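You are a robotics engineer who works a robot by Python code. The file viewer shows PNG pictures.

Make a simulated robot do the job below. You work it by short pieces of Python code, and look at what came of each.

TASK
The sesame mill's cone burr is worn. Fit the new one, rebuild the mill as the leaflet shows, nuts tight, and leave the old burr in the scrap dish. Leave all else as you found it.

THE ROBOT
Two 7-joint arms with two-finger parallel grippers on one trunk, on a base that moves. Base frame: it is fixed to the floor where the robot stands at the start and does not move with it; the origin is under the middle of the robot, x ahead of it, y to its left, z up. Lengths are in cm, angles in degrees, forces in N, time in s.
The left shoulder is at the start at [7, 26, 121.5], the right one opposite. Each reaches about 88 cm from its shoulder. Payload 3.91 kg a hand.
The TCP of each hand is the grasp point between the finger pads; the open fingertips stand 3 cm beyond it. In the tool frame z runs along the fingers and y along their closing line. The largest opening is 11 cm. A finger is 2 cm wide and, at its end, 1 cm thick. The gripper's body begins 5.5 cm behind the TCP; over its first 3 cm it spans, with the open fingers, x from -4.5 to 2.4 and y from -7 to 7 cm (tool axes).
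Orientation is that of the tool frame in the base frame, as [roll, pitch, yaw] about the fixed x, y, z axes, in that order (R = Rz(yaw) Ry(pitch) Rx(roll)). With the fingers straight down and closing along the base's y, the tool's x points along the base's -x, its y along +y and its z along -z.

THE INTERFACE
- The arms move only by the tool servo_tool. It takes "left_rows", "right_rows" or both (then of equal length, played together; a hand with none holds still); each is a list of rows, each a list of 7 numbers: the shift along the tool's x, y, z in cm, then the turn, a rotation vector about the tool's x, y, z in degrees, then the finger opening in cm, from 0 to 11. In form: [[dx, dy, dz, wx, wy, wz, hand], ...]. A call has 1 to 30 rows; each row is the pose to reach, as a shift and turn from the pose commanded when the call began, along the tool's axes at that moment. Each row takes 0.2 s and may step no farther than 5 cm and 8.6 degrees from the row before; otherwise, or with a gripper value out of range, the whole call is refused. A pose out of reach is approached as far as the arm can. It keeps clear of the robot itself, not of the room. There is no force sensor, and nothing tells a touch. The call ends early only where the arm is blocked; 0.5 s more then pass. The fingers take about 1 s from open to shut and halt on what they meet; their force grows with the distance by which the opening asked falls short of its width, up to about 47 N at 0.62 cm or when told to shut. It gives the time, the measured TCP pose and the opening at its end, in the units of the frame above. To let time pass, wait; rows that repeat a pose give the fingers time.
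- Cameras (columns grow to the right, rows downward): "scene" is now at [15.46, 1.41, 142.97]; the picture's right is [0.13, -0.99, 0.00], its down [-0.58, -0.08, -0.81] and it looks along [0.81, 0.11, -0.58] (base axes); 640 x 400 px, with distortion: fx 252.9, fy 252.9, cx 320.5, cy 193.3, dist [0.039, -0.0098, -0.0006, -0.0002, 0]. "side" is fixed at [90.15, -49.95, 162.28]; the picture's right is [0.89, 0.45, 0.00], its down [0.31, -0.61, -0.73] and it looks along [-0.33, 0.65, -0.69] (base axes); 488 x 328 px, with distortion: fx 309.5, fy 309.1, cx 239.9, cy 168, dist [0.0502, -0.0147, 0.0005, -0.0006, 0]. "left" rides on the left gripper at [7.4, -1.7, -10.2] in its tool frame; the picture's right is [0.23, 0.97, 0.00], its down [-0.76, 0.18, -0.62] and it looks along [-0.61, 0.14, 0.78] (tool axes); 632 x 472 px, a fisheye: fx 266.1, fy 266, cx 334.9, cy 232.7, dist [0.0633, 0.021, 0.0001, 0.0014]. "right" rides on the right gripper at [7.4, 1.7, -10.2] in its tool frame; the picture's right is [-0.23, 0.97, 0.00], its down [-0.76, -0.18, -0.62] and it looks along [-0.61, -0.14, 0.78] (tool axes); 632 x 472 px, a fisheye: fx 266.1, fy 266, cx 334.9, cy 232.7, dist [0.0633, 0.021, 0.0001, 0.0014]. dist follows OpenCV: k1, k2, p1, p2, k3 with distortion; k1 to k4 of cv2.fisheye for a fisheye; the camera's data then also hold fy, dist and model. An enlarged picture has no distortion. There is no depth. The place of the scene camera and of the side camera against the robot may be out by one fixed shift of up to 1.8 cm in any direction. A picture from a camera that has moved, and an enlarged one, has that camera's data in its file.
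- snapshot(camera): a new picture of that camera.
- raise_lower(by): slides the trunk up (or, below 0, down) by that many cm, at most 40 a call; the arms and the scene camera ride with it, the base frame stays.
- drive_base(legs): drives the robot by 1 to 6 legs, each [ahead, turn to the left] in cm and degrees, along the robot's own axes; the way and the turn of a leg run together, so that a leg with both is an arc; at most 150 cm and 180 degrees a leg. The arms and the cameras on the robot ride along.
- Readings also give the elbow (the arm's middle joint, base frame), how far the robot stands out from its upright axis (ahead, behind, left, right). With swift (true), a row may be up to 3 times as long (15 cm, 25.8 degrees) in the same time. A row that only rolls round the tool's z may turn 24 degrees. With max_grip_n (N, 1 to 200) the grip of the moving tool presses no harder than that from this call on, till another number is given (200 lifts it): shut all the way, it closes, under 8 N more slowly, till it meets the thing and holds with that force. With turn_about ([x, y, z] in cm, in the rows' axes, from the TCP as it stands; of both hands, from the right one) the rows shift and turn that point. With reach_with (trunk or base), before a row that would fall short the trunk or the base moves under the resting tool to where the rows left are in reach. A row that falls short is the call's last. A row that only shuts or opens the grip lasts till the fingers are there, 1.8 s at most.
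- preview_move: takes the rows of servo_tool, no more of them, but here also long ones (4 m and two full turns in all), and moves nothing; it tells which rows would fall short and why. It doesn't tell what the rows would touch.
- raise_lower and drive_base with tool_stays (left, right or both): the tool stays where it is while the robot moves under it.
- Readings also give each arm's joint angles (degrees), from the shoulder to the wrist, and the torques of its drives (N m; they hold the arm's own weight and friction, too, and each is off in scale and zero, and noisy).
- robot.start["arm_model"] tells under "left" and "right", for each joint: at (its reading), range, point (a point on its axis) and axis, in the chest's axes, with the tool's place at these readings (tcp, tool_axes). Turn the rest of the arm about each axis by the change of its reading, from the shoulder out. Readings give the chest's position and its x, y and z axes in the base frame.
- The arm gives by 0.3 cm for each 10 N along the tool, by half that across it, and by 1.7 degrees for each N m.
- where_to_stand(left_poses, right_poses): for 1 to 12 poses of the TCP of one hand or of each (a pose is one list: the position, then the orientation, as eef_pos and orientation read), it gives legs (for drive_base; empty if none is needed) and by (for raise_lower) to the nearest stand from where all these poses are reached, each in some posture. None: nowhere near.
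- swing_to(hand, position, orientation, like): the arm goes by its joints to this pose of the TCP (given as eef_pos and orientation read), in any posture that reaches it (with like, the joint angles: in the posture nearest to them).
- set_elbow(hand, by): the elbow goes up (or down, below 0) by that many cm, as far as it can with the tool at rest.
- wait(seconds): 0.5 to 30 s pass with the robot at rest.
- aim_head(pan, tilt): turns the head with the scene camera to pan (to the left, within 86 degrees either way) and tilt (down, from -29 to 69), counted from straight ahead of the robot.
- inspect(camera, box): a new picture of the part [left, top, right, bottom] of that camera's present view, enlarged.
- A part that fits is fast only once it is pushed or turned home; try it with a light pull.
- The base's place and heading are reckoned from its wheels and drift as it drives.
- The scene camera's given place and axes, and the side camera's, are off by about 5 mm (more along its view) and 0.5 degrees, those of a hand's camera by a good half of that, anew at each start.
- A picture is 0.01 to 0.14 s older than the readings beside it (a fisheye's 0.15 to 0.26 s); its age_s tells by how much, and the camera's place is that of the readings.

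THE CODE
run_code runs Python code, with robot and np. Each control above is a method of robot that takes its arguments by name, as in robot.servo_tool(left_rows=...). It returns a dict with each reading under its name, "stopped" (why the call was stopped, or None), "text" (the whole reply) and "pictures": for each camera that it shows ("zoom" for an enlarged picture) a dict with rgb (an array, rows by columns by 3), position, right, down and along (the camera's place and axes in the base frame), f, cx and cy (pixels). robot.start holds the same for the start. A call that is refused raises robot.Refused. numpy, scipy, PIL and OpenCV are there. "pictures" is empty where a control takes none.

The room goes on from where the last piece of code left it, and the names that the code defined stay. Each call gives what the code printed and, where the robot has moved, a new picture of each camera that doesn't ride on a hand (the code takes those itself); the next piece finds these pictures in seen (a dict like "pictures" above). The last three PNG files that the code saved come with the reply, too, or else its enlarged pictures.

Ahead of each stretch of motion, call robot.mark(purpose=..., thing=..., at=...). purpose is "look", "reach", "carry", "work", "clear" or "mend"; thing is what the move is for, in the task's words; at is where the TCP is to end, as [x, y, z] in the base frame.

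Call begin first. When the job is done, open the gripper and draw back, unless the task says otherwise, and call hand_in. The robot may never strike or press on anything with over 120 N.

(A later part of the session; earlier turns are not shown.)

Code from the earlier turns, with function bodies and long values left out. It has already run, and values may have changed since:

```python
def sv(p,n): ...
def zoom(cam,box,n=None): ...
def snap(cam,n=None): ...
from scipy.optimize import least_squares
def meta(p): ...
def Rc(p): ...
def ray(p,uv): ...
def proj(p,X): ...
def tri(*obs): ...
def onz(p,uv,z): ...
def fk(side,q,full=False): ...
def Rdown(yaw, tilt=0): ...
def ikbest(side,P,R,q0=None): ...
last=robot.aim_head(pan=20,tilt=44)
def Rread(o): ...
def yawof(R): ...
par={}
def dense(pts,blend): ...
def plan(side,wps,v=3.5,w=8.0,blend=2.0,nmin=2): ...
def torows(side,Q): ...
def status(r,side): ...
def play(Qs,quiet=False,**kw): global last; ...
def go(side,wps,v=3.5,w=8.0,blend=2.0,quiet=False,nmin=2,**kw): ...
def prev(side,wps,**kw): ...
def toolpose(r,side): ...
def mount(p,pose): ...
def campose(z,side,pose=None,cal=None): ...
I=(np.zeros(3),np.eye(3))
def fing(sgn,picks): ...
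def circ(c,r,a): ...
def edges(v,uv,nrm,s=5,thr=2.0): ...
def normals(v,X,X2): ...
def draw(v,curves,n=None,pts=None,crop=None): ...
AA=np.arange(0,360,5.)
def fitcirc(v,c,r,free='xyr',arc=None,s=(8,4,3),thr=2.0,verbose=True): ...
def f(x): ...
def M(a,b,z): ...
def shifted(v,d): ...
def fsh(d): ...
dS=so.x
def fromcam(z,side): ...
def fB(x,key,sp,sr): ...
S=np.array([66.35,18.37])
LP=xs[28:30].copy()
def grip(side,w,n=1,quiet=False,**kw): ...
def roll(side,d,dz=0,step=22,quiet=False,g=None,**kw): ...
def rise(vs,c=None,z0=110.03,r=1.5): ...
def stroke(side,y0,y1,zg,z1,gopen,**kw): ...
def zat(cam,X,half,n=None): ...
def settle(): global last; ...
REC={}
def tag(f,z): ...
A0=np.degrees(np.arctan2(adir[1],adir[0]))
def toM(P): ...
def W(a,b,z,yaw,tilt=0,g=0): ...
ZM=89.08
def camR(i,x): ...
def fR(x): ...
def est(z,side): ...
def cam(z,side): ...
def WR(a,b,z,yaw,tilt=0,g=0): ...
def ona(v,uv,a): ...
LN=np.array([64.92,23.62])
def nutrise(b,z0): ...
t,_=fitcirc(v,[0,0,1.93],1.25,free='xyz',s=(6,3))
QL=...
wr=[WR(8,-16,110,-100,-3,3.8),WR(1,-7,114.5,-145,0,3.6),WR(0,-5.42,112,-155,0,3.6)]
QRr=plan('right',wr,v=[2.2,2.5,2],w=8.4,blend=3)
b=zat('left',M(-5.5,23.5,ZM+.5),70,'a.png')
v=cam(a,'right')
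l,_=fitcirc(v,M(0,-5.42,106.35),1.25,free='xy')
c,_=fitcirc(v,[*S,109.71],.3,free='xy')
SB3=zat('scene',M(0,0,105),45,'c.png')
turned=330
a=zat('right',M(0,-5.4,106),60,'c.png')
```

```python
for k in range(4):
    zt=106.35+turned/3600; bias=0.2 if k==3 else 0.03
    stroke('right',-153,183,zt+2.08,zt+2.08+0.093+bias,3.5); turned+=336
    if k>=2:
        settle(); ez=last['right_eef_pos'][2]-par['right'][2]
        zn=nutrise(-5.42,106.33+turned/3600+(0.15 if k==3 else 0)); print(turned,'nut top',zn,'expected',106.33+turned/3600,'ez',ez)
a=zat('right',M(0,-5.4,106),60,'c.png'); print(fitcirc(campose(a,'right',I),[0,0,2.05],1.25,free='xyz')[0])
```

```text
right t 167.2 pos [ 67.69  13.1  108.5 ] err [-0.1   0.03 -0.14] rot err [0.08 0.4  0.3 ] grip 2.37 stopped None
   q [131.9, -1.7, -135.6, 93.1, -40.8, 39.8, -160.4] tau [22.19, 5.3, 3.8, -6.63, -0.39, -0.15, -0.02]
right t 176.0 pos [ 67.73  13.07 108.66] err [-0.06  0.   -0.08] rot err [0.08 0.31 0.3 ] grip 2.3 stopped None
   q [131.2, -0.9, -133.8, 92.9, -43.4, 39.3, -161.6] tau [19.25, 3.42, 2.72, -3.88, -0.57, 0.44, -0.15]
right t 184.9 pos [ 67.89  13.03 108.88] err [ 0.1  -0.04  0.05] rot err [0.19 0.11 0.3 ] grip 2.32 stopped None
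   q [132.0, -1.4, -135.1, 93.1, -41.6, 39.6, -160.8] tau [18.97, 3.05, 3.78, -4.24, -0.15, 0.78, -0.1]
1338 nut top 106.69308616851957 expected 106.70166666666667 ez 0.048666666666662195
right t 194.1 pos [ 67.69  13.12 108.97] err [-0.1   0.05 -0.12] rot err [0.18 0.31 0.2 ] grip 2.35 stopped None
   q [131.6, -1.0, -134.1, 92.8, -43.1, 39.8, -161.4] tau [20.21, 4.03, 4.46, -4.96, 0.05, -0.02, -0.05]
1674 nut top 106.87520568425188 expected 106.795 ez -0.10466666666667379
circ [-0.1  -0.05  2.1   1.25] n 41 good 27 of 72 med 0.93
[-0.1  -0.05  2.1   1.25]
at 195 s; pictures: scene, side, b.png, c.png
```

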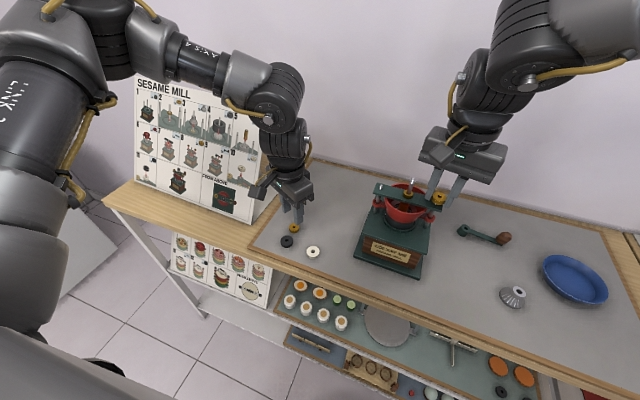

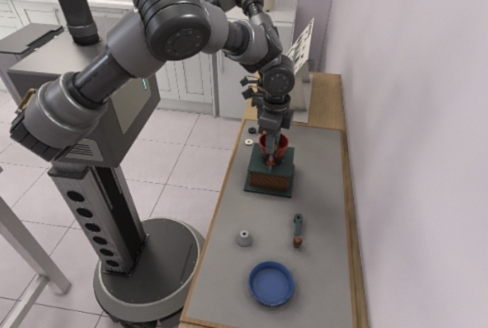

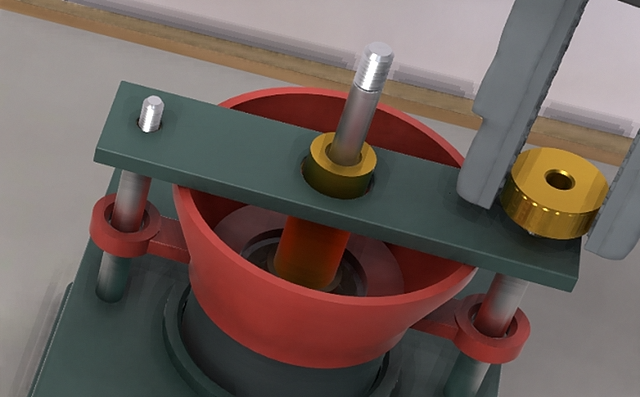

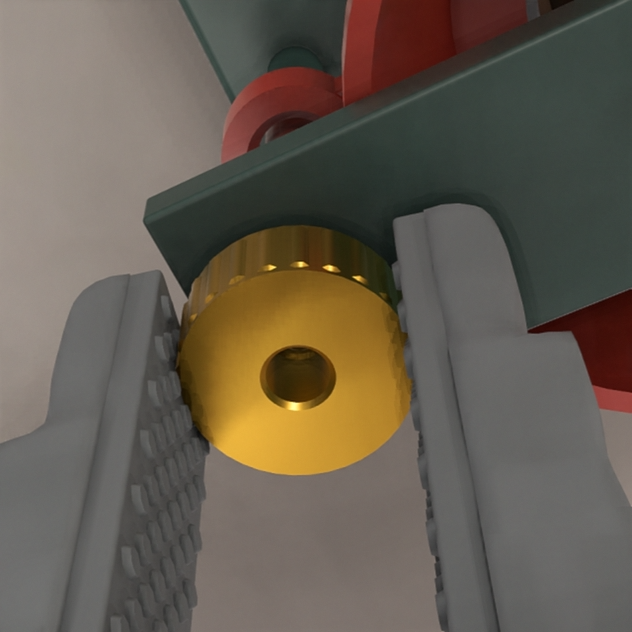

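```python
REC['rnut']=dict(view=a)
q=par['right'].copy(); q[2]+=0.5
robot.mark(purpose='carry',thing='right nut',at=list(M(-10,-15,ZM+3.1)))
go('right',[q],v=0.5)
v=shifted(SB3,dS); t,_=fitcirc(v,[*S,109.71],.3,free='xy',s=(6,3)); v=shifted(v,np.r_[S-t[:2],0]); SB3v=v
def fitline(v,fun,x0,s=(7,4,3),thr=1.5):
    x=np.array(x0,float)
    for ss in s:
        X,X2=fun(x); uv,nr=normals(v,X,X2); e,ok=edges(v,uv,nr,ss,thr)
        so=least_squares(lambda y:((proj(v,fun(y)[0][ok])-e[ok])*nr[ok]).sum(1),x,loss='cauchy',f_scale=max(.6,ss/5)); x=so.x
    print('line',x.round(3),'n',ok.sum(),'/',len(ok),'med',np.median(np.abs(so.fun)).round(2)); return x
bs=np.r_[np.linspace(-3.5,-1.5,10),np.linspace(1.5,6.3,20)]
def edgeb(a,z): return np.array([M(a,b,z) for b in bs]),np.array([M(a,b+.1,z) for b in bs])
zs=[fitline(v,lambda x:edgeb(aa,x[0]),[z0])[0] for aa,z0 in ((-1.55,105.1),(1.55,105.1),(-1.55,104.6))]
ch,_=fitcirc(v,[*S,105.1],1.0,free='zr',arc=[(110,280)])
draw(v,[edgeb(-1.55,zs[0])[0],edgeb(1.55,zs[1])[0],edgeb(-1.55,zs[2])[0],circ(ch[:3],ch[3],AA),circ([*LP,105.96],.2,AA)],'a.png');
```

```text
right t 195.4 pos [ 67.67  13.07 109.48] err [-0.12  0.   -0.11] rot err [ 0.19  0.11 -0.1 ] grip 2.35 stopped None
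   q [132.1, -1.0, -134.0, 92.5, -43.3, 40.4, -161.4] tau [19.59, 3.29, 4.31, -5.65, -0.01, 0.12, -0.08]
circ [ 66.56  18.38 109.71   0.3 ] n 72 good 71 of 72 med 0.29
line [104.97] n 30 / 30 med 0.13
line [105.06] n 30 / 30 med 0.23
line [104.45] n 30 / 30 med 0.24
circ [ 66.35  18.37 105.     0.98] n 43 good 40 of 43 med 0.52
at 195 s; pictures: scene, side, a.png
```

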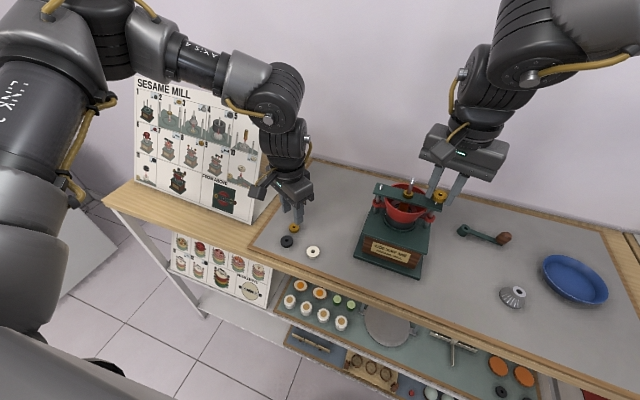

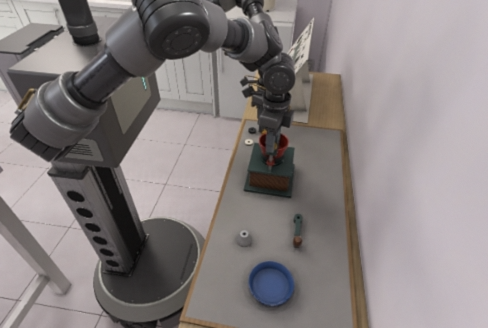

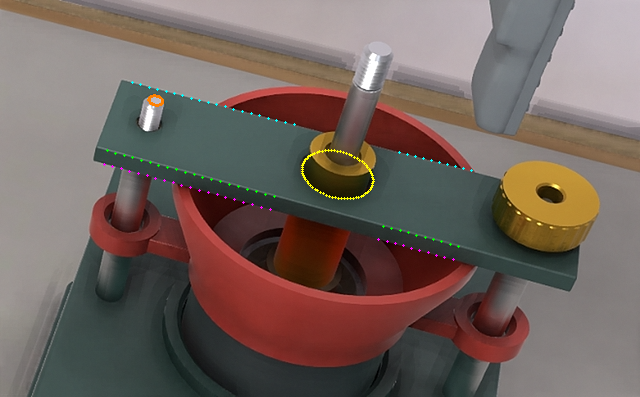

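```python
REC['rnut'].update(spot=M(-10,-15,ZM),yaw=178)
QRr=plan('right',[WR(0,-5.6,112.5,183),WR(-7,-14,108,180),WR(-10,-15,97,178),WR(-10,-15,ZM+3.05,178)],v=[1.8,4,4.2,1.7],blend=1.6)
YB=A0+90
QL=plan('left',[W(-5,21,106,160,0,4.2),W(-2,10,115,125,0,4.4),W(0,0,115,YB,0,4.4),W(0,0,111.5,YB,0,4.4)],v=[2.5,2.6,3,1.8],w=8.4,blend=2); print(len(QL),len(QRr))
play({'left':QL,'right':QRr}); settle()
b=zat('right',M(-10,-15,ZM+.5),70,'a.png'); REC['rnut']['placed']=b
a=zat('left',M(0,1.5,105),110,'b.png'); v=cam(a,'left')
l,_=fitcirc(v,[*LP,105.96],.2,free='xy',s=(6,3)); print(toM(l)); c,_=fitcirc(v,[*S,109.71],.3,free='xy',s=(6,3)); print(toM(c))
SB4=zat('scene',M(0,0,105),45,'c.png')
```

```text
16 11
left t 199.0 pos [ 66.41  18.25 111.55] err [ 0.06 -0.12  0.05] rot err [ 0.   -0.    0.14] grip 4.3 stopped None
   q [126.6, -6.4, -120.9, 79.7, -61.3, 41.8, 84.4] tau [19.56, 6.54, 6.08, -5.01, -0.01, -0.1, 0.16]
right t 199.0 pos [60.64  1.1  92.05] err [-0.01 -0.08 -0.14] rot err [0.11 0.2  0.26] grip 2.35 stopped None
   q [111.6, 15.2, -129.6, 121.0, -50.9, 2.2, -151.2] tau [18.97, 0.1, 5.84, -0.96, 0.03, 0.02, -0.1]
circ [ 64.91  23.57 105.96   0.2 ] n 45 good 29 of 72 med 0.72
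[ -0.03   5.4  105.96]
circ [ 66.32  18.4  109.71   0.3 ] n 58 good 43 of 72 med 0.52
[ -0.02   0.04 109.71]
at 200 s; pictures: scene, side, a.png, b.png, c.png
```

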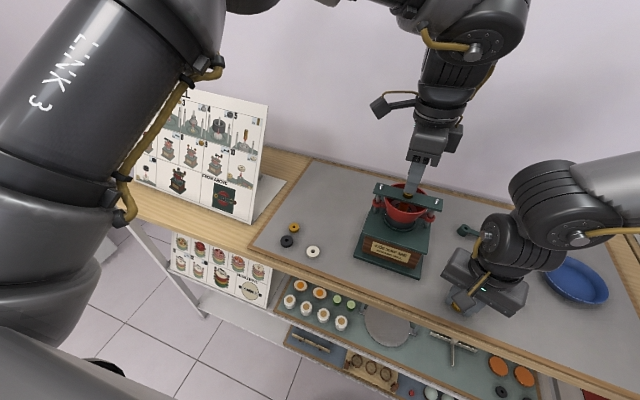

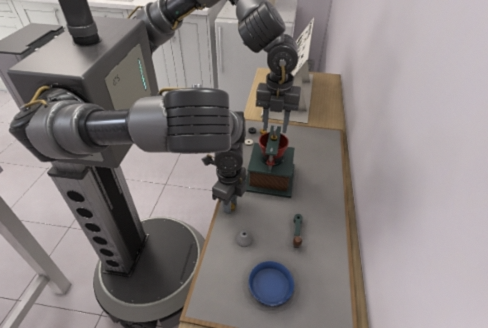

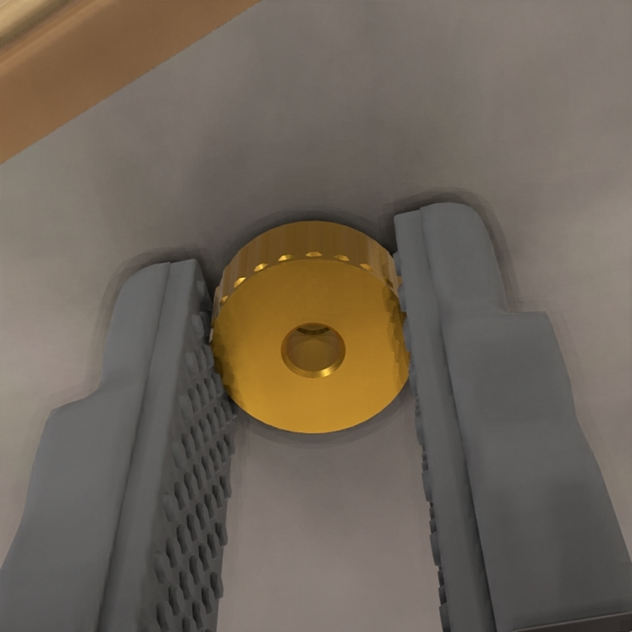

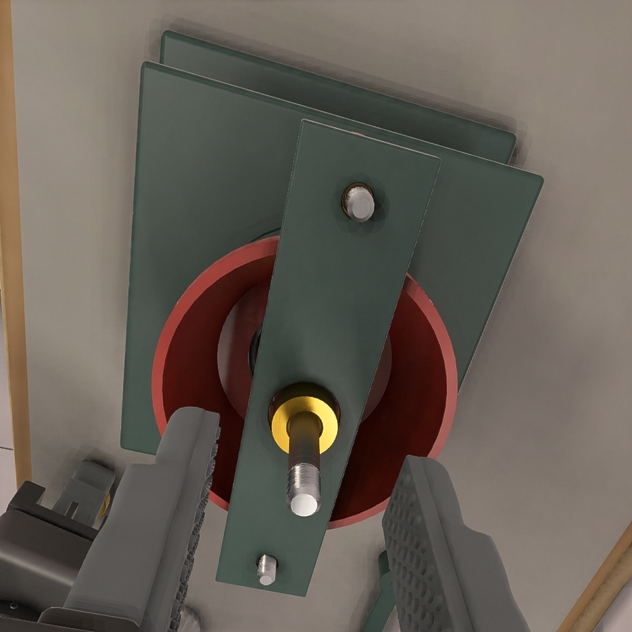

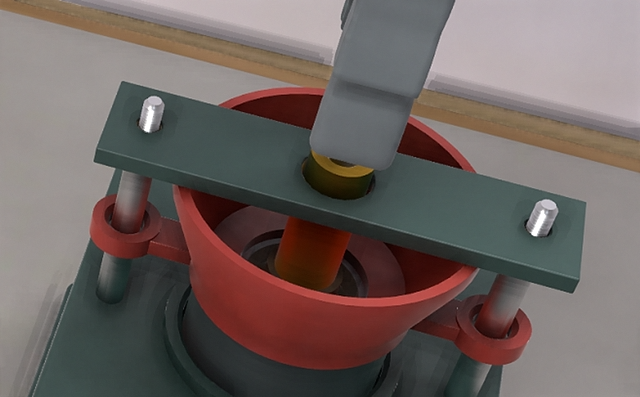

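```python
REC['bridge']=dict(pre=a)
robot.mark(purpose='clear',thing='right nut',at=list(M(-10,-15,97)))
grip('right',3.9,quiet=True)
robot.mark(purpose='reach',thing='bridge',at=list(M(0,0,107.5)))
play({'right':plan('right',[WR(-10,-15.5,97,178,0,3.9)],v=2),'left':plan('left',[W(-0.02,0.02,107.48,YB,0,4.2)],v=1.4)},quiet=True)
grip('left',0,max_grip_n=35); settle()
a=zat('left',M(0,1.0,105),120,'a.png'); REC['bridge']['held']=a; REC['bridge']['grasp']=par['left'].copy()
zat('scene',M(0,0,105),45,'b.png');
```

```text
left t 202.7 pos [ 66.38  18.35 107.54] err [ 0.05 -0.03  0.06] rot err [-0.1  -0.03  0.14] grip 3.16 stopped None
   q [122.4, -6.0, -120.7, 81.8, -60.2, 36.6, 86.3] tau [20.03, 4.79, 7.33, -5.02, 0.12, 0.18, 0.19]
at 203 s; pictures: scene, side, a.png, b.png
```

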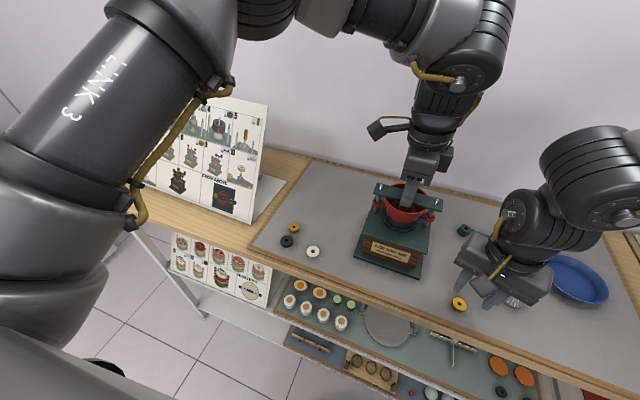

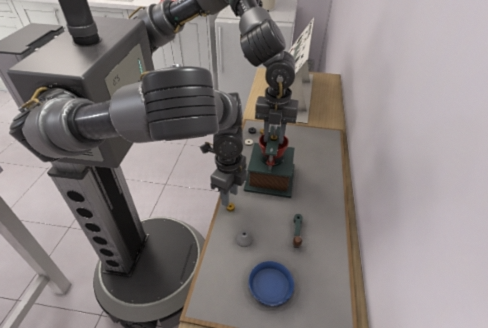

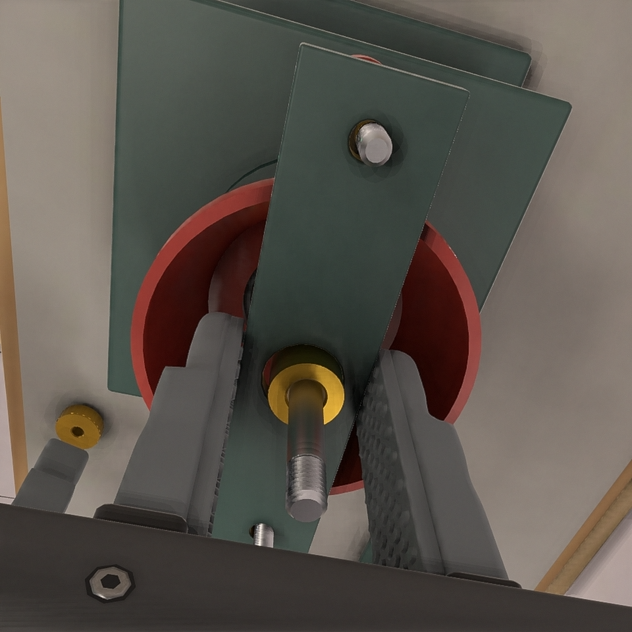

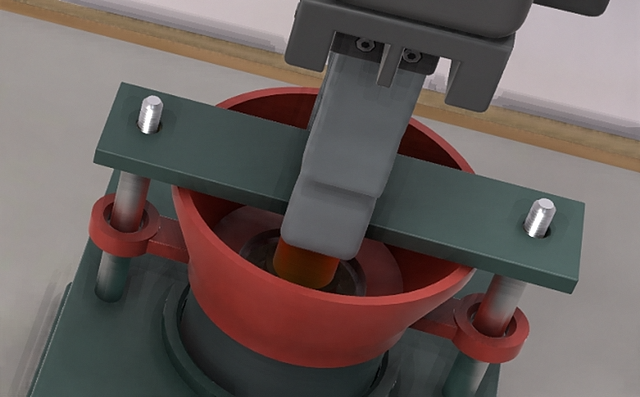

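```python
REC['bridge'].update(place=W(0.5,20,ZM+3.05,YB))
robot.mark(purpose='carry',thing='bridge',at=list(REC['bridge']['place'][:3]))
go('left',[W(0.05,0.02,109.8,YB),W(0.05,0.02,115.5,YB),W(0.5,19,114,YB),W(0.5,20,97,YB),REC['bridge']['place']],v=[0.9,2.5,4,4.2,1.6],blend=1.5)
settle()
b=zat('left',M(0.5,21,ZM+.5),120,'a.png'); REC['bridge']['placed']=b
SB5=zat('scene',M(0,0,103),48,'b.png'); DB5=zat('side',M(0,0,103),30,'c.png')
```

```text
left t 208.0 pos [61.76 37.71 92.27] err [ 0.16 -0.09  0.14] rot err [-0.03  0.1   0.14] grip 3.16 stopped None
   q [105.4, 19.9, -125.0, 94.1, -59.5, 12.5, 70.7] tau [23.35, -0.03, 8.53, -2.49, -0.13, 0.16, 0.1]
at 208 s; pictures: scene, side, a.png, b.png, c.png
```

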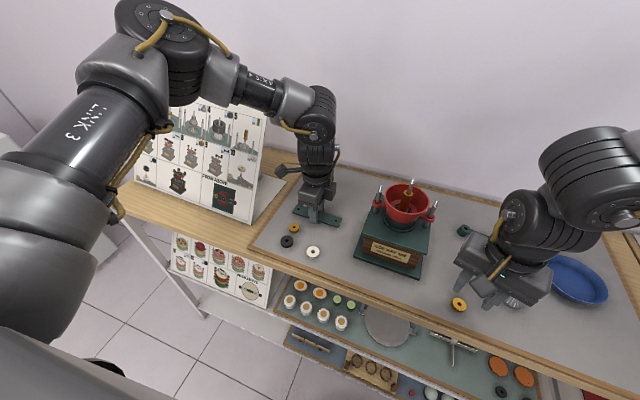

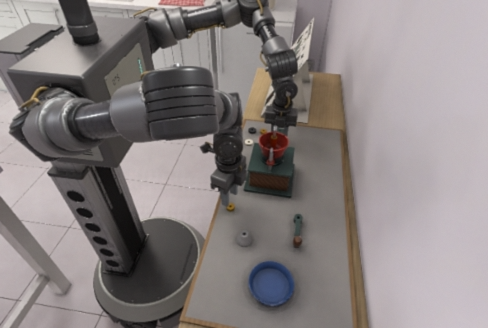

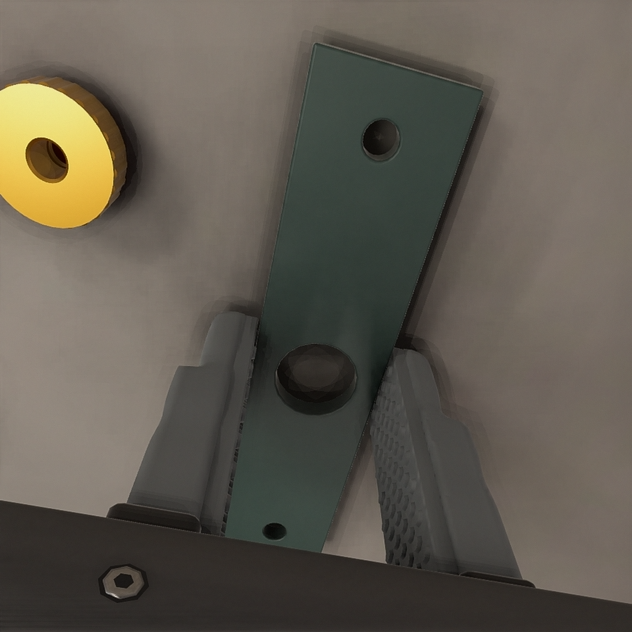

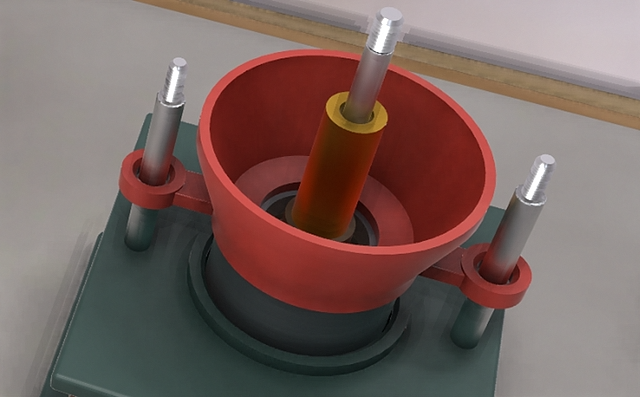

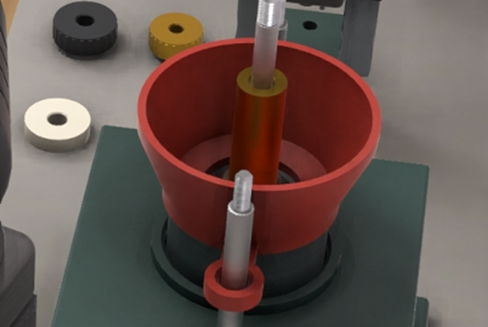

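```python
def align(vs,d0=None):
    v=shifted(vs,dS+[-0.2,0,0] if d0 is None else d0); t,_=fitcirc(v,[*S,109.71],.3,free='xy',s=(8,4,3)); return shifted(v,np.r_[S-t[:2],0])
v=align(SB5); SB5v=v
ho,_=fitcirc(v,[*S,104.32],4.42,free='xy'); print(toM(ho))
cs=[circ(ho[:3],ho[3],AA)]
hb,_=fitcirc(v,[*ho[:2],100.3],3.2,free='zr',arc=[(135,265)],s=(12,6,3)); cs.append(circ(hb[:3],hb[3],AA))
hf,_=fitcirc(v,[*ho[:2],100.7],2.9,free='zr',arc=[(-50,0),(40,100)],s=(12,6,3)); cs.append(circ(hf[:3],hf[3],AA))
for b in (5.4,-5.4):
    e,_=fitcirc(v,M(0,b,101.4),1.0,free='zr',arc=[(90,300)],s=(10,5,3)); cs.append(circ(e[:3],e[3],AA))
rb,_=fitcirc(v,[*S,97.85],3.7,free='zr',arc=[(100,290)],s=(8,5,3)); cs.append(circ(rb[:3],rb[3],AA))
draw(v,cs,'a.png');
```

```text
circ [ 66.33  18.36 109.71   0.3 ] n 72 good 71 of 72 med 0.25
circ [ 66.43  18.43 104.32   4.42] n 70 good 68 of 72 med 0.43
[  0.09   0.03 104.32]
circ [ 66.43  18.43 100.27   3.29] n 33 good 32 of 33 med 0.23
circ [ 66.43  18.43 100.84   2.96] n 26 good 24 of 28 med 0.45
circ [ 64.94  23.58 101.44   0.98] n 36 good 25 of 53 med 0.84
circ [ 67.76  13.16 101.3    0.88] n 37 good 23 of 53 med 0.82
circ [66.35 18.37 97.46  3.5 ] n 42 good 32 of 48 med 0.42
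at 208 s; pictures: a.png
```

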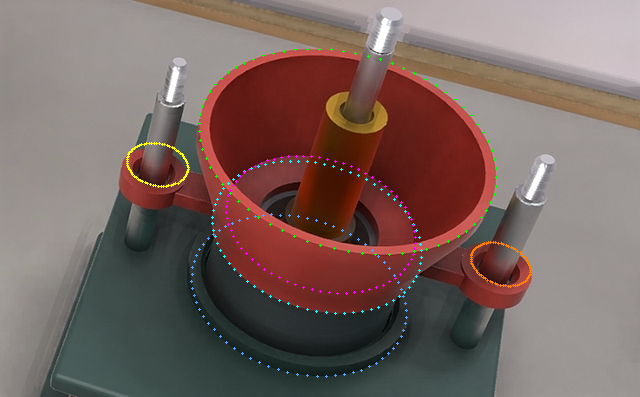

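```python
robot.mark(purpose='clear',thing='bridge',at=list(M(0.5,20,97)))
grip('left',4.4,quiet=True)
robot.mark(purpose='reach',thing='hopper',at=list(M(0.09,0.03,106)))
go('left',[W(0.5,20,97,YB,0,4.4),W(0.3,16,114.5,YB,0,9),W(0.12,0.03,115,YB,0,10.3),W(0.12,0.03,106.0,YB,0,10.3)],v=[2.5,4.3,4.2,2],blend=2.2)
settle()
a=zat('left',M(0,1.0,104),130,'a.png'); v=cam(a,'left'); REC['hopper']=dict(pre=a)
h,_=fitcirc(v,M(.09,.03,104.32),4.1,free='xy'); print(toM(h)); c,_=fitcirc(v,[*S,109.71],.3,free='xy',s=(6,3)); print(toM(c)); l,_=fitcirc(v,[*LP,105.96],.2,free='xy',s=(6,3)); print(toM(l))
```

```text
left t 212.6 pos [ 66.54  18.41 106.07] err [ 0.08 -0.02  0.07] rot err [ 0.08 -0.29  0.14] grip 10.27 stopped None
   q [118.1, -5.1, -116.2, 80.5, -66.0, 31.8, 83.6] tau [20.76, 4.48, 7.75, -4.94, 0.07, 0.04, 0.14]
circ [ 66.36  18.29 104.32   4.1 ] n 61 good 41 of 72 med 0.72
[ -0.01  -0.08 104.32]
circ [ 66.29  18.46 109.71   0.3 ] n 15 good 12 of 72 med 0.5
[ -0.03   0.11 109.71]
circ [ 64.96  23.6  105.96   0.2 ] n 50 good 36 of 72 med 0.61
[  0.03   5.41 105.96]
at 213 s; pictures: scene, side, a.png
```

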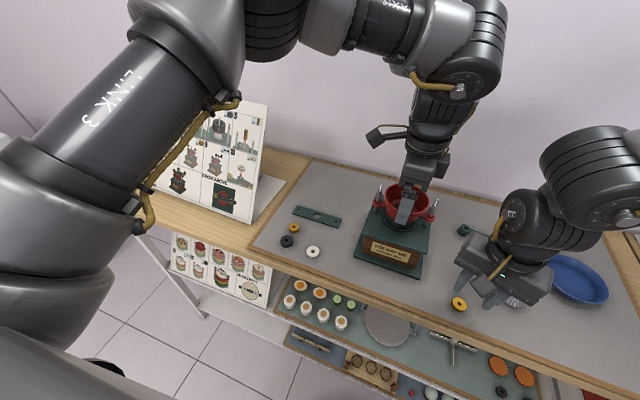

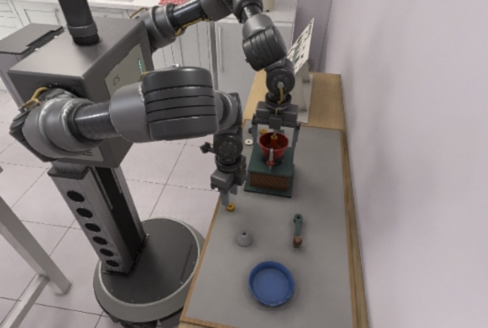

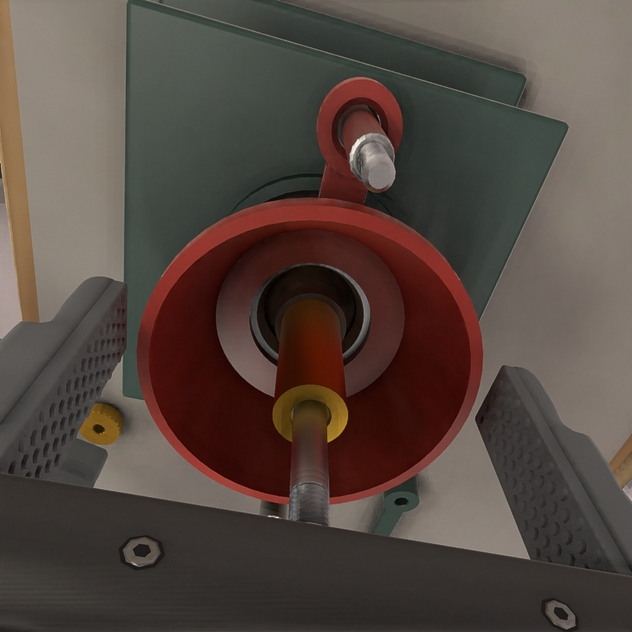

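```python
go('left',[W(0.08,0.0,106.0,YB,0,9.5)],nmin=1,quiet=True)
grip('left',0,max_grip_n=35); settle()
a=zat('left',M(0,1.0,104),130,'a.png'); REC['hopper'].update(held=a,grasp=par['left'].copy(),place=W(10,20,ZM+5.72,YB))
robot.mark(purpose='carry',thing='hopper',at=list(REC['hopper']['place'][:3]))
go('left',[W(0.06,0.0,112.5,YB)],v=1.4); settle()
a=zat('left',M(0,1.0,109),130,'b.png'); REC['hopper']['lifted']=a
SB6=zat('scene',M(0,0,104),55,'c.png')
```

```text
left t 215.0 pos [ 66.53  18.23 106.04] err [ 0.1  -0.16  0.04] rot err [ 0.01 -0.41  0.24] grip 8.6 stopped None
   q [118.1, -5.1, -116.1, 80.6, -66.1, 31.8, 83.7] tau [20.78, 3.58, 6.8, -3.94, -0.03, -0.03, 0.21]
left t 217.2 pos [ 66.53  18.28 112.64] err [ 0.12 -0.11  0.14] rot err [ 0.01 -0.41  0.24] grip 8.6 stopped None
   q [124.5, -5.6, -114.7, 76.9, -70.4, 39.3, 79.5] tau [21.31, 5.48, 7.05, -5.03, 0.03, 0.12, 0.27]
at 218 s; pictures: scene, side, a.png, b.png, c.png
```

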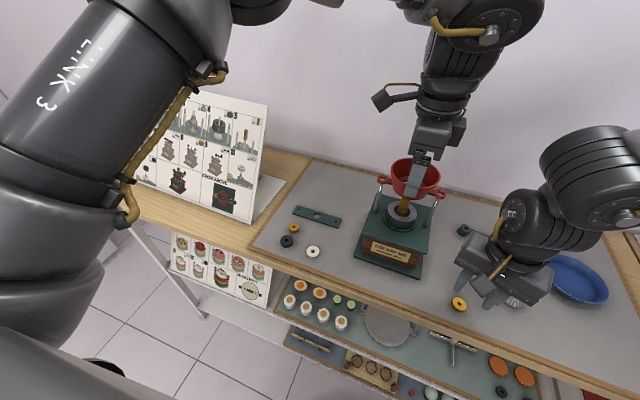

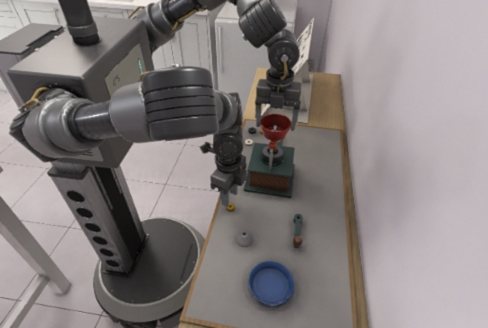

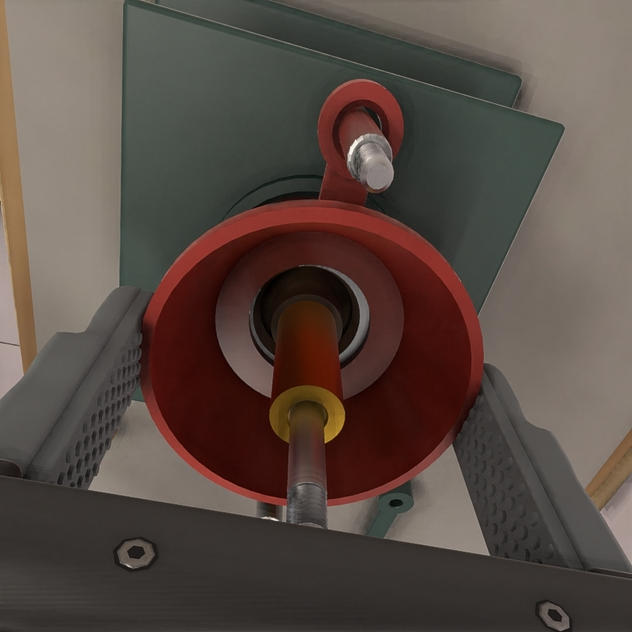

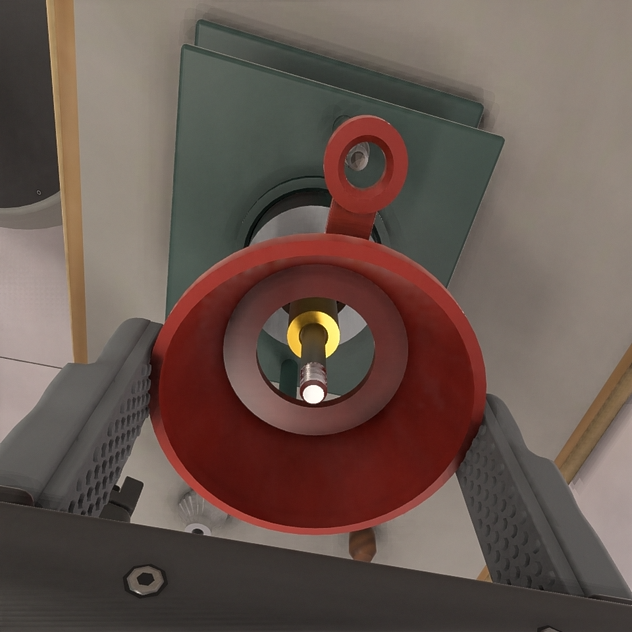

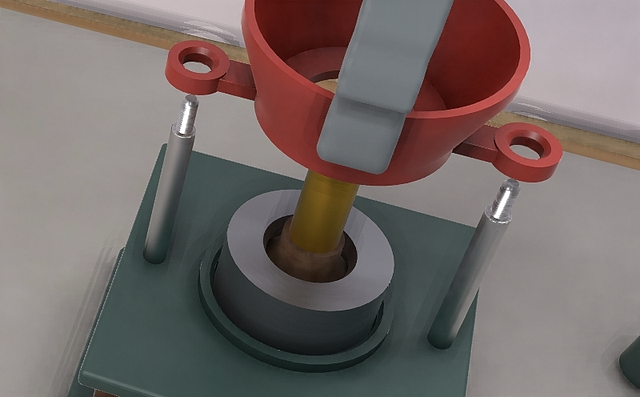

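```python
QL=plan('left',[W(0.06,0,118.5,YB),W(8,18.5,117,YB),W(10,20,100,YB),REC['hopper']['place']],v=[2.5,4.2,4.2,1.6],blend=2)
QRr=plan('right',[WR(-10,-15.5,108,125,0,3.6),WR(-4,-6,115.5,45,0,3.2),WR(0,0,115,A0,0,3.2),WR(0,0,111.5,A0,0,3.2)],v=[2.5,2.5,2.5,1.8],w=8.4,blend=2); print(len(QL),len(QRr))
play({'left':QL,'right':QRr}); settle()
b=zat('left',M(10,21,ZM+4),130,'a.png'); REC['hopper']['placed']=b
a=zat('right',M(0,0,104),110,'b.png'); v=cam(a,'right')
c,_=fitcirc(v,[*S,109.71],.3,free='xy',s=(6,3)); print(toM(c)); c,_=fitcirc(v,[*S,105.81],.9,free='xy',s=(6,3)); print(toM(c))
SB7=zat('scene',M(0,0,103),48,'c.png')
```

```text
16 22
left t 222.6 pos [70.87 40.2  94.91] err [ 0.1  -0.09  0.11] rot err [ 0.12 -0.07  0.04] grip 8.6 stopped None
   q [103.6, 10.0, -126.9, 64.1, -63.8, 26.5, 53.6] tau [25.49, 0.41, 7.7, -4.04, 0.07, 0.07, 0.18]
right t 222.6 pos [ 66.35  18.26 111.35] err [-0.03 -0.02 -0.21] rot err [0.1  0.03 0.  ] grip 3.19 stopped None
   q [123.3, -3.7, -115.0, 79.6, -69.0, 37.5, -4.2] tau [20.52, 4.51, 5.5, -4.17, 0.03, 0.0, -0.02]
circ [ 66.39  18.41 109.71   0.3 ] n 39 good 30 of 72 med 0.49
[  0.06   0.03 109.71]
circ [ 66.2   18.49 105.81   0.9 ] n 65 good 60 of 72 med 0.32
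[ -0.11   0.15 105.81]
at 223 s; pictures: scene, side, a.png, b.png, c.png
```

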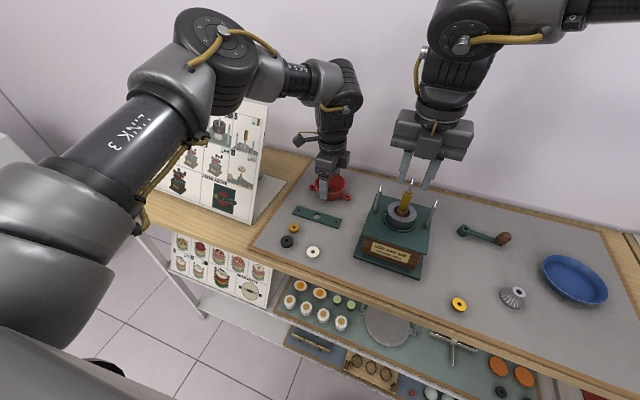

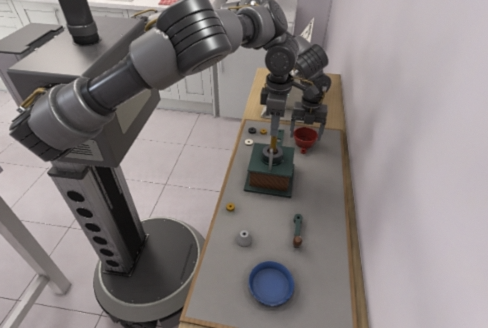

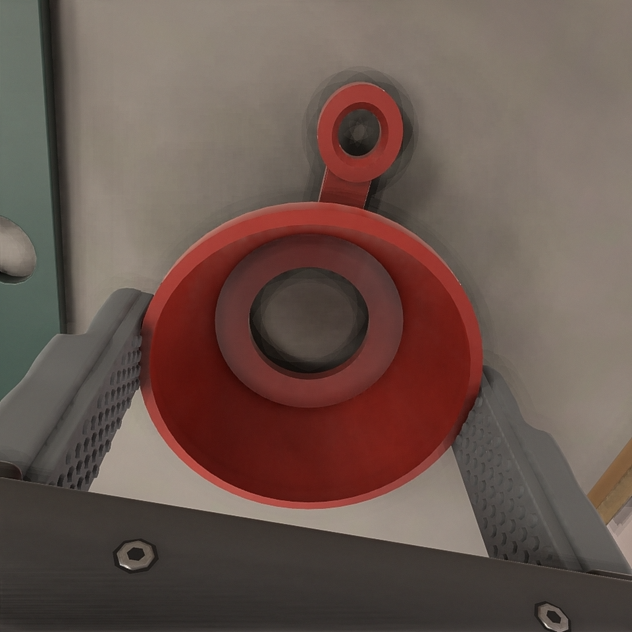

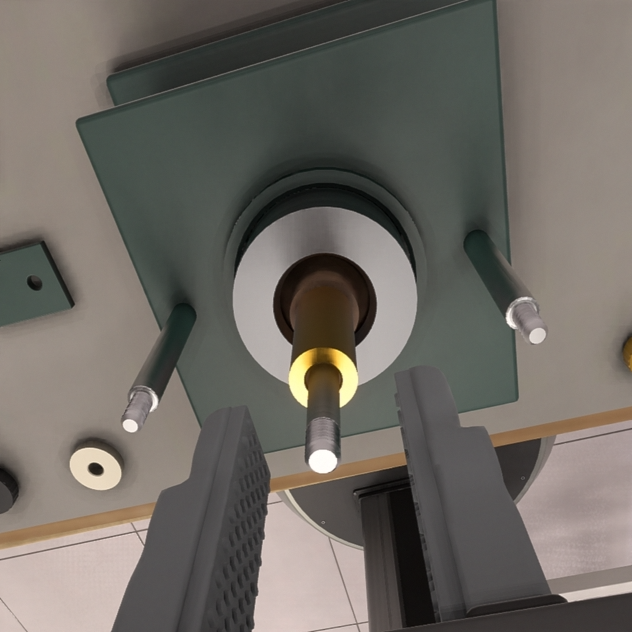

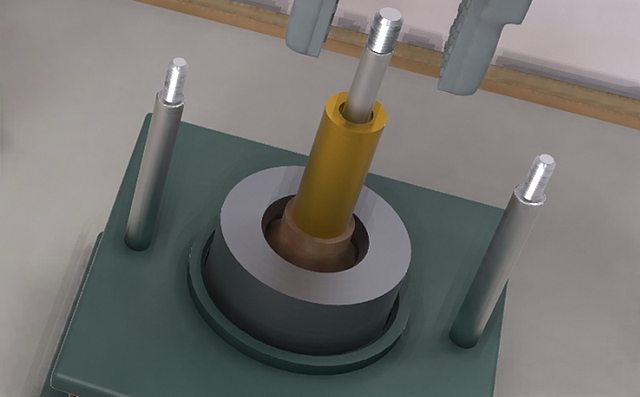

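```python
vs=align(SB7); vr=cam(a,'right')
def fit2(vs_,c,r,arcs=None,free='xyzr',s=(6,4,3)):
    x=np.r_[c,r].astype(float); idx=['xyzr'.index(k) for k in free]; Es=[]
    for i,v in enumerate(vs_):
        _,e=fitcirc(v,x[:3],x[3],free='xy' if arcs is None or arcs[i] is None else 'z',arc=None if arcs is None else arcs[i],s=s,verbose=False); Es.append(e)
    def f(y):
        xx=x.copy(); xx[idx]=y
        return np.concatenate([((proj(v,circ(xx[:3],xx[3],an))-e)*nr).sum(1) for v,(an,e,nr) in zip(vs_,Es)])
    so=least_squares(f,x[idx],loss='cauchy'); x[idx]=so.x; print('fit',toM(x),round(x[3],3),[len(e[0]) for e in Es],np.median(np.abs(so.fun)).round(2)); return x
rt=fit2([vs,vr],[*S,100.3],3.0); ri=fit2([vs,vr],[*S,100.3],1.7); st=fit2([vs,vr],[*S,105.81],.9)
sb,_=fitcirc(vs,[*S,100.7],.9,free='z',arc=[(140,250)],s=(8,4)); nk,_=fitcirc(vs,[*S,100.7],1.1,free='r',arc=[(100,290)],s=(5,3))
cs=[circ(c[:3],c[3],AA) for c in (rt,ri,st,sb,nk)]
draw(vs,cs,'a.png'); draw(vr,cs,'b.png')
RING=rt
```

```text
circ [ 66.33  18.39 109.71   0.3 ] n 72 good 71 of 72 med 0.24
fit [ -0.07   0.08 100.46] 2.998 [64, 39] 0.39
fit [ -0.08   0.09 100.48] 1.695 [60, 57] 0.38
fit [ -0.07   0.14 105.91] 0.904 [57, 62] 0.63
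circ [ 66.35  18.37 100.9    0.9 ] n 15 good 8 of 28 med 0.56
circ [ 66.35  18.37 100.7    1.19] n 34 good 24 of 48 med 0.75
at 223 s; pictures: a.png, b.png
```

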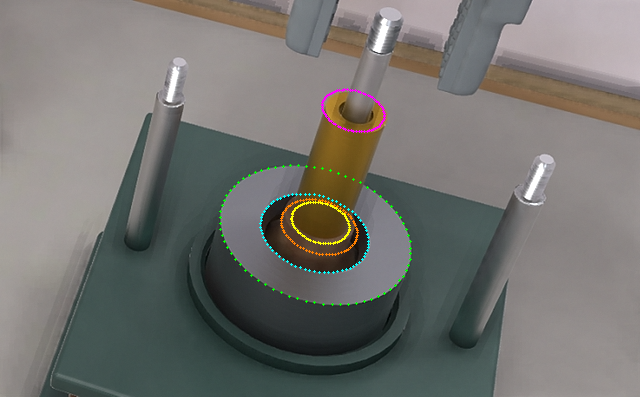

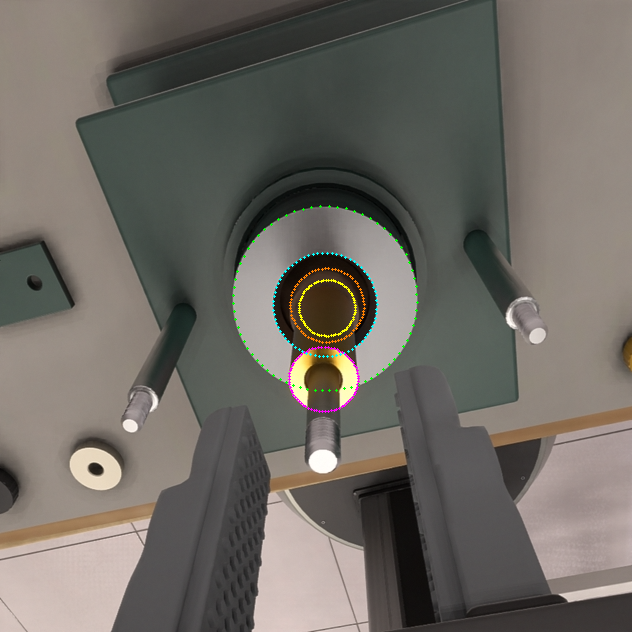

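```python
RG=W(-1.69,0.08,101.12,A0,45,6.7)
wl=[W(10,20,100,YB,0,10.3),W(2,20,106,70,15,8),W(-8,10,109,30,38,6.7),W(-7,0.08,106.5,A0,45,6.7),RG]
prev('left',wl)
robot.mark(purpose='clear',thing='hopper',at=list(M(10,20,100)))
grip('left',10.3,quiet=True)
robot.mark(purpose='reach',thing='sleeve',at=list(M(0,0,106.4)))
play({'left':plan('left',[W(10,20,100.5,YB,0,10.3)],v=2),'right':plan('right',[WR(-0.03,0.06,106.45,A0,0,3.0)],v=1.7)})
grip('right',0,max_grip_n=30); settle()
a=zat('right',M(0,0,105),100,'a.png'); REC['sleeve']=dict(held=a,grasp=par['right'].copy())
zat('scene',M(0,0,103),48,'b.png');
```

```text
every row is in reach
left t 225.1 pos [ 70.77  40.22 100.61] err [-0.   -0.07  0.11] rot err [ 0.12 -0.07  0.04] grip 10.3 stopped None
   q [109.1, 10.0, -125.9, 64.4, -68.2, 30.5, 52.0] tau [23.93, 0.31, 7.3, -4.34, 0.12, 0.12, 0.2]
right t 225.1 pos [ 66.11  18.17 106.44] err [-0.22 -0.16 -0.07] rot err [0.07 0.12 0.  ] grip 3.07 stopped None
   q [118.9, -3.6, -116.4, 82.5, -65.3, 32.3, -0.8] tau [20.55, 3.24, 5.58, -4.34, -0.03, 0.07, -0.07]
right t 226.2 pos [ 66.1   18.14 106.4 ] err [-0.23 -0.19 -0.11] rot err [0.07 0.12 0.  ] grip 1.74 stopped None
   q [118.9, -3.6, -116.5, 82.5, -65.3, 32.3, -0.8] tau [20.52, 2.76, 5.39, -4.11, -0.08, 0.11, -0.07]
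at 227 s; pictures: scene, side, a.png, b.png
```

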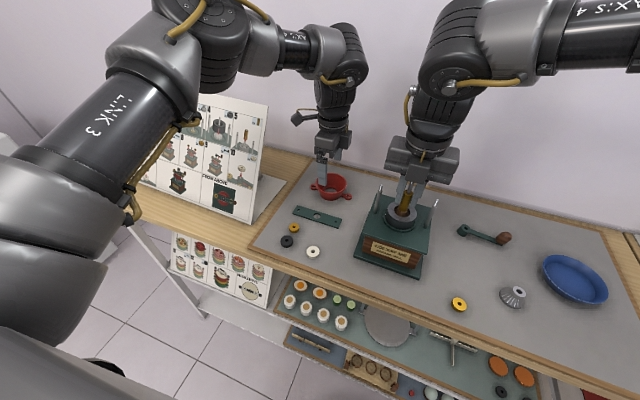

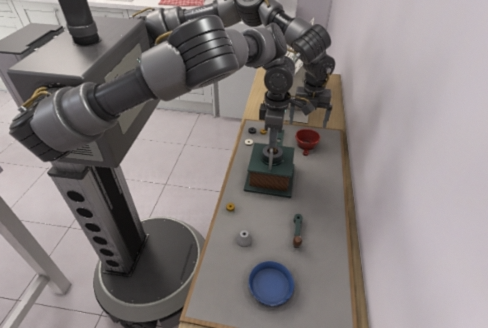

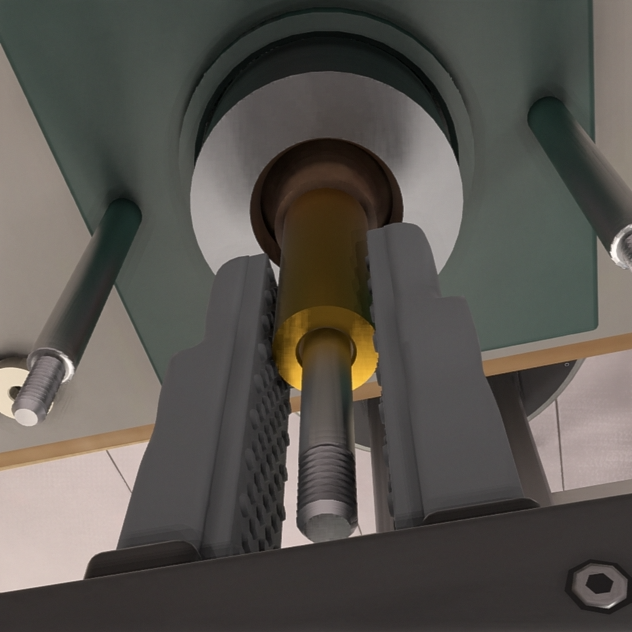

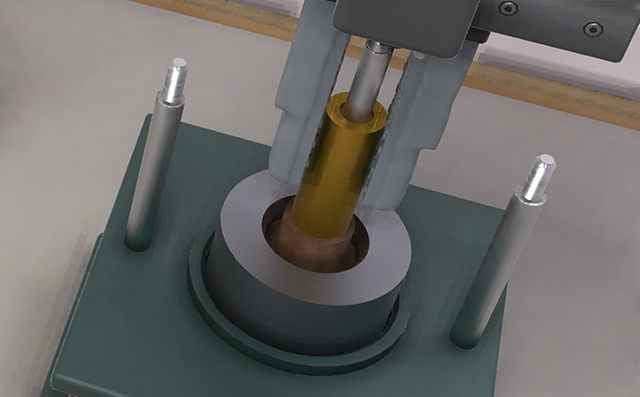

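```python
robot.mark(purpose='carry',thing='sleeve',at=list(M(-3,-16.5,ZM+5.4)))
QRr=plan('right',[WR(0.02,0.08,117.5,A0),WR(-2.5,-15.5,115.5,A0),WR(-3,-16.5,101,A0),WR(-3,-16.5,ZM+6.0,A0)],v=[1.8,4,4,2],blend=1.2)
QL=plan('left',[W(3,20.5,105,75,10,8.5),W(-6,16,109,40,30,7),W(-8,5,108.5,A0+5,42,6.7),W(-6,0.08,105.5,A0,45,6.7)],v=[1.3,1.5,2.2,2],w=8,blend=3); print(len(QL),len(QRr))
for i in range(0,len(QL),2): print(i,toM(QL[i][:3]),QL[i][3:],toM(QRr[min(i,len(QRr)-1)][:3]))
```

```text
23 18
0 [  9.47  20.04 100.84] [102.89   0.75  10.16] [ -0.02  -0.04 107.38]
2 [  7.37  20.19 102.19] [93.81  3.76  9.62] [ -0.01  -0.03 110.86]
4 [  5.26  20.33 103.55] [84.73  6.78  9.08] [  0.01  -0.02 114.34]
6 [  3.1   20.16 104.82] [75.65 10.32  8.58] [ -0.21  -1.44 117.38]
8 [  0.63  19.31 106.06] [65.77 15.28  8.1 ] [ -1.43  -9.01 116.41]
10 [ -1.78  18.11 107.13] [56.4  20.63  7.7 ] [ -2.54 -15.69 114.22]
12 [ -4.17  16.86 108.18] [47.05 25.98  7.31] [ -2.81 -16.22 106.51]
14 [ -6.2   14.27 108.86] [37.26 31.68  6.97] [ -3.   -16.6   99.97]
16 [ -7.07  10.13 108.73] [29.4  36.41  6.84] [ -3.   -16.6   96.11]
18 [ -7.65   5.95 108.37] [22.1  40.82  6.73] [ -3.   -16.6   95.14]
20 [ -6.95   2.42 106.92] [17.53 43.58  6.7 ] [ -3.   -16.6   95.14]
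22 [ -6.     0.08 105.5 ] [15.16 45.    6.7 ] [ -3.   -16.6   95.14]
at 227 s; pictures: none, as the robot has not moved
```

```python
def prev2(Qs):
    n=max(len(Q) for Q in Qs.values()); Qs={s:np.vstack([Q]+[Q[-1:]]*(n-len(Q))) for s,Q in Qs.items()}
    idx=np.unique(np.linspace(0,n-1,min(30,n)).round().astype(int))
    r=robot.preview_move(**{s+'_rows':torows(s,Q[idx]) for s,Q in Qs.items()}); print(r['text']); return r['text'].startswith('every row')
assert prev2({'left':QL,'right':QRr})
play({'left':QL,'right':QRr}); settle()
b=zat('right',M(-3,-16.5,ZM+4),80,'a.png')
SS=zat('scene',M(-3,-16.5,ZM+3),35,'b.png')
a=zat('left',M(0,0,102),120,'c.png')
```

```text
every row is in reach
left t 231.7 pos [ 60.55  16.77 105.53] err [ 0.01 -0.11  0.03] rot err [ 0.28 -0.23 -0.05] grip 6.79 stopped None
   q [127.2, -14.5, -117.7, 124.0, -71.3, -22.0, 44.7] tau [16.48, 5.96, 5.96, -2.01, -1.13, -0.48, 0.27]
right t 231.7 pos [67.78  1.48 95.07] err [-0.02 -0.09 -0.07] rot err [0.17 0.15 0.  ] grip 1.74 stopped None
   q [110.1, 19.8, -122.7, 107.5, -60.0, 10.8, -2.3] tau [20.61, -0.52, 6.91, -2.32, -0.06, 0.08, -0.06]
at 232 s; pictures: scene, side, a.png, b.png, c.png
```

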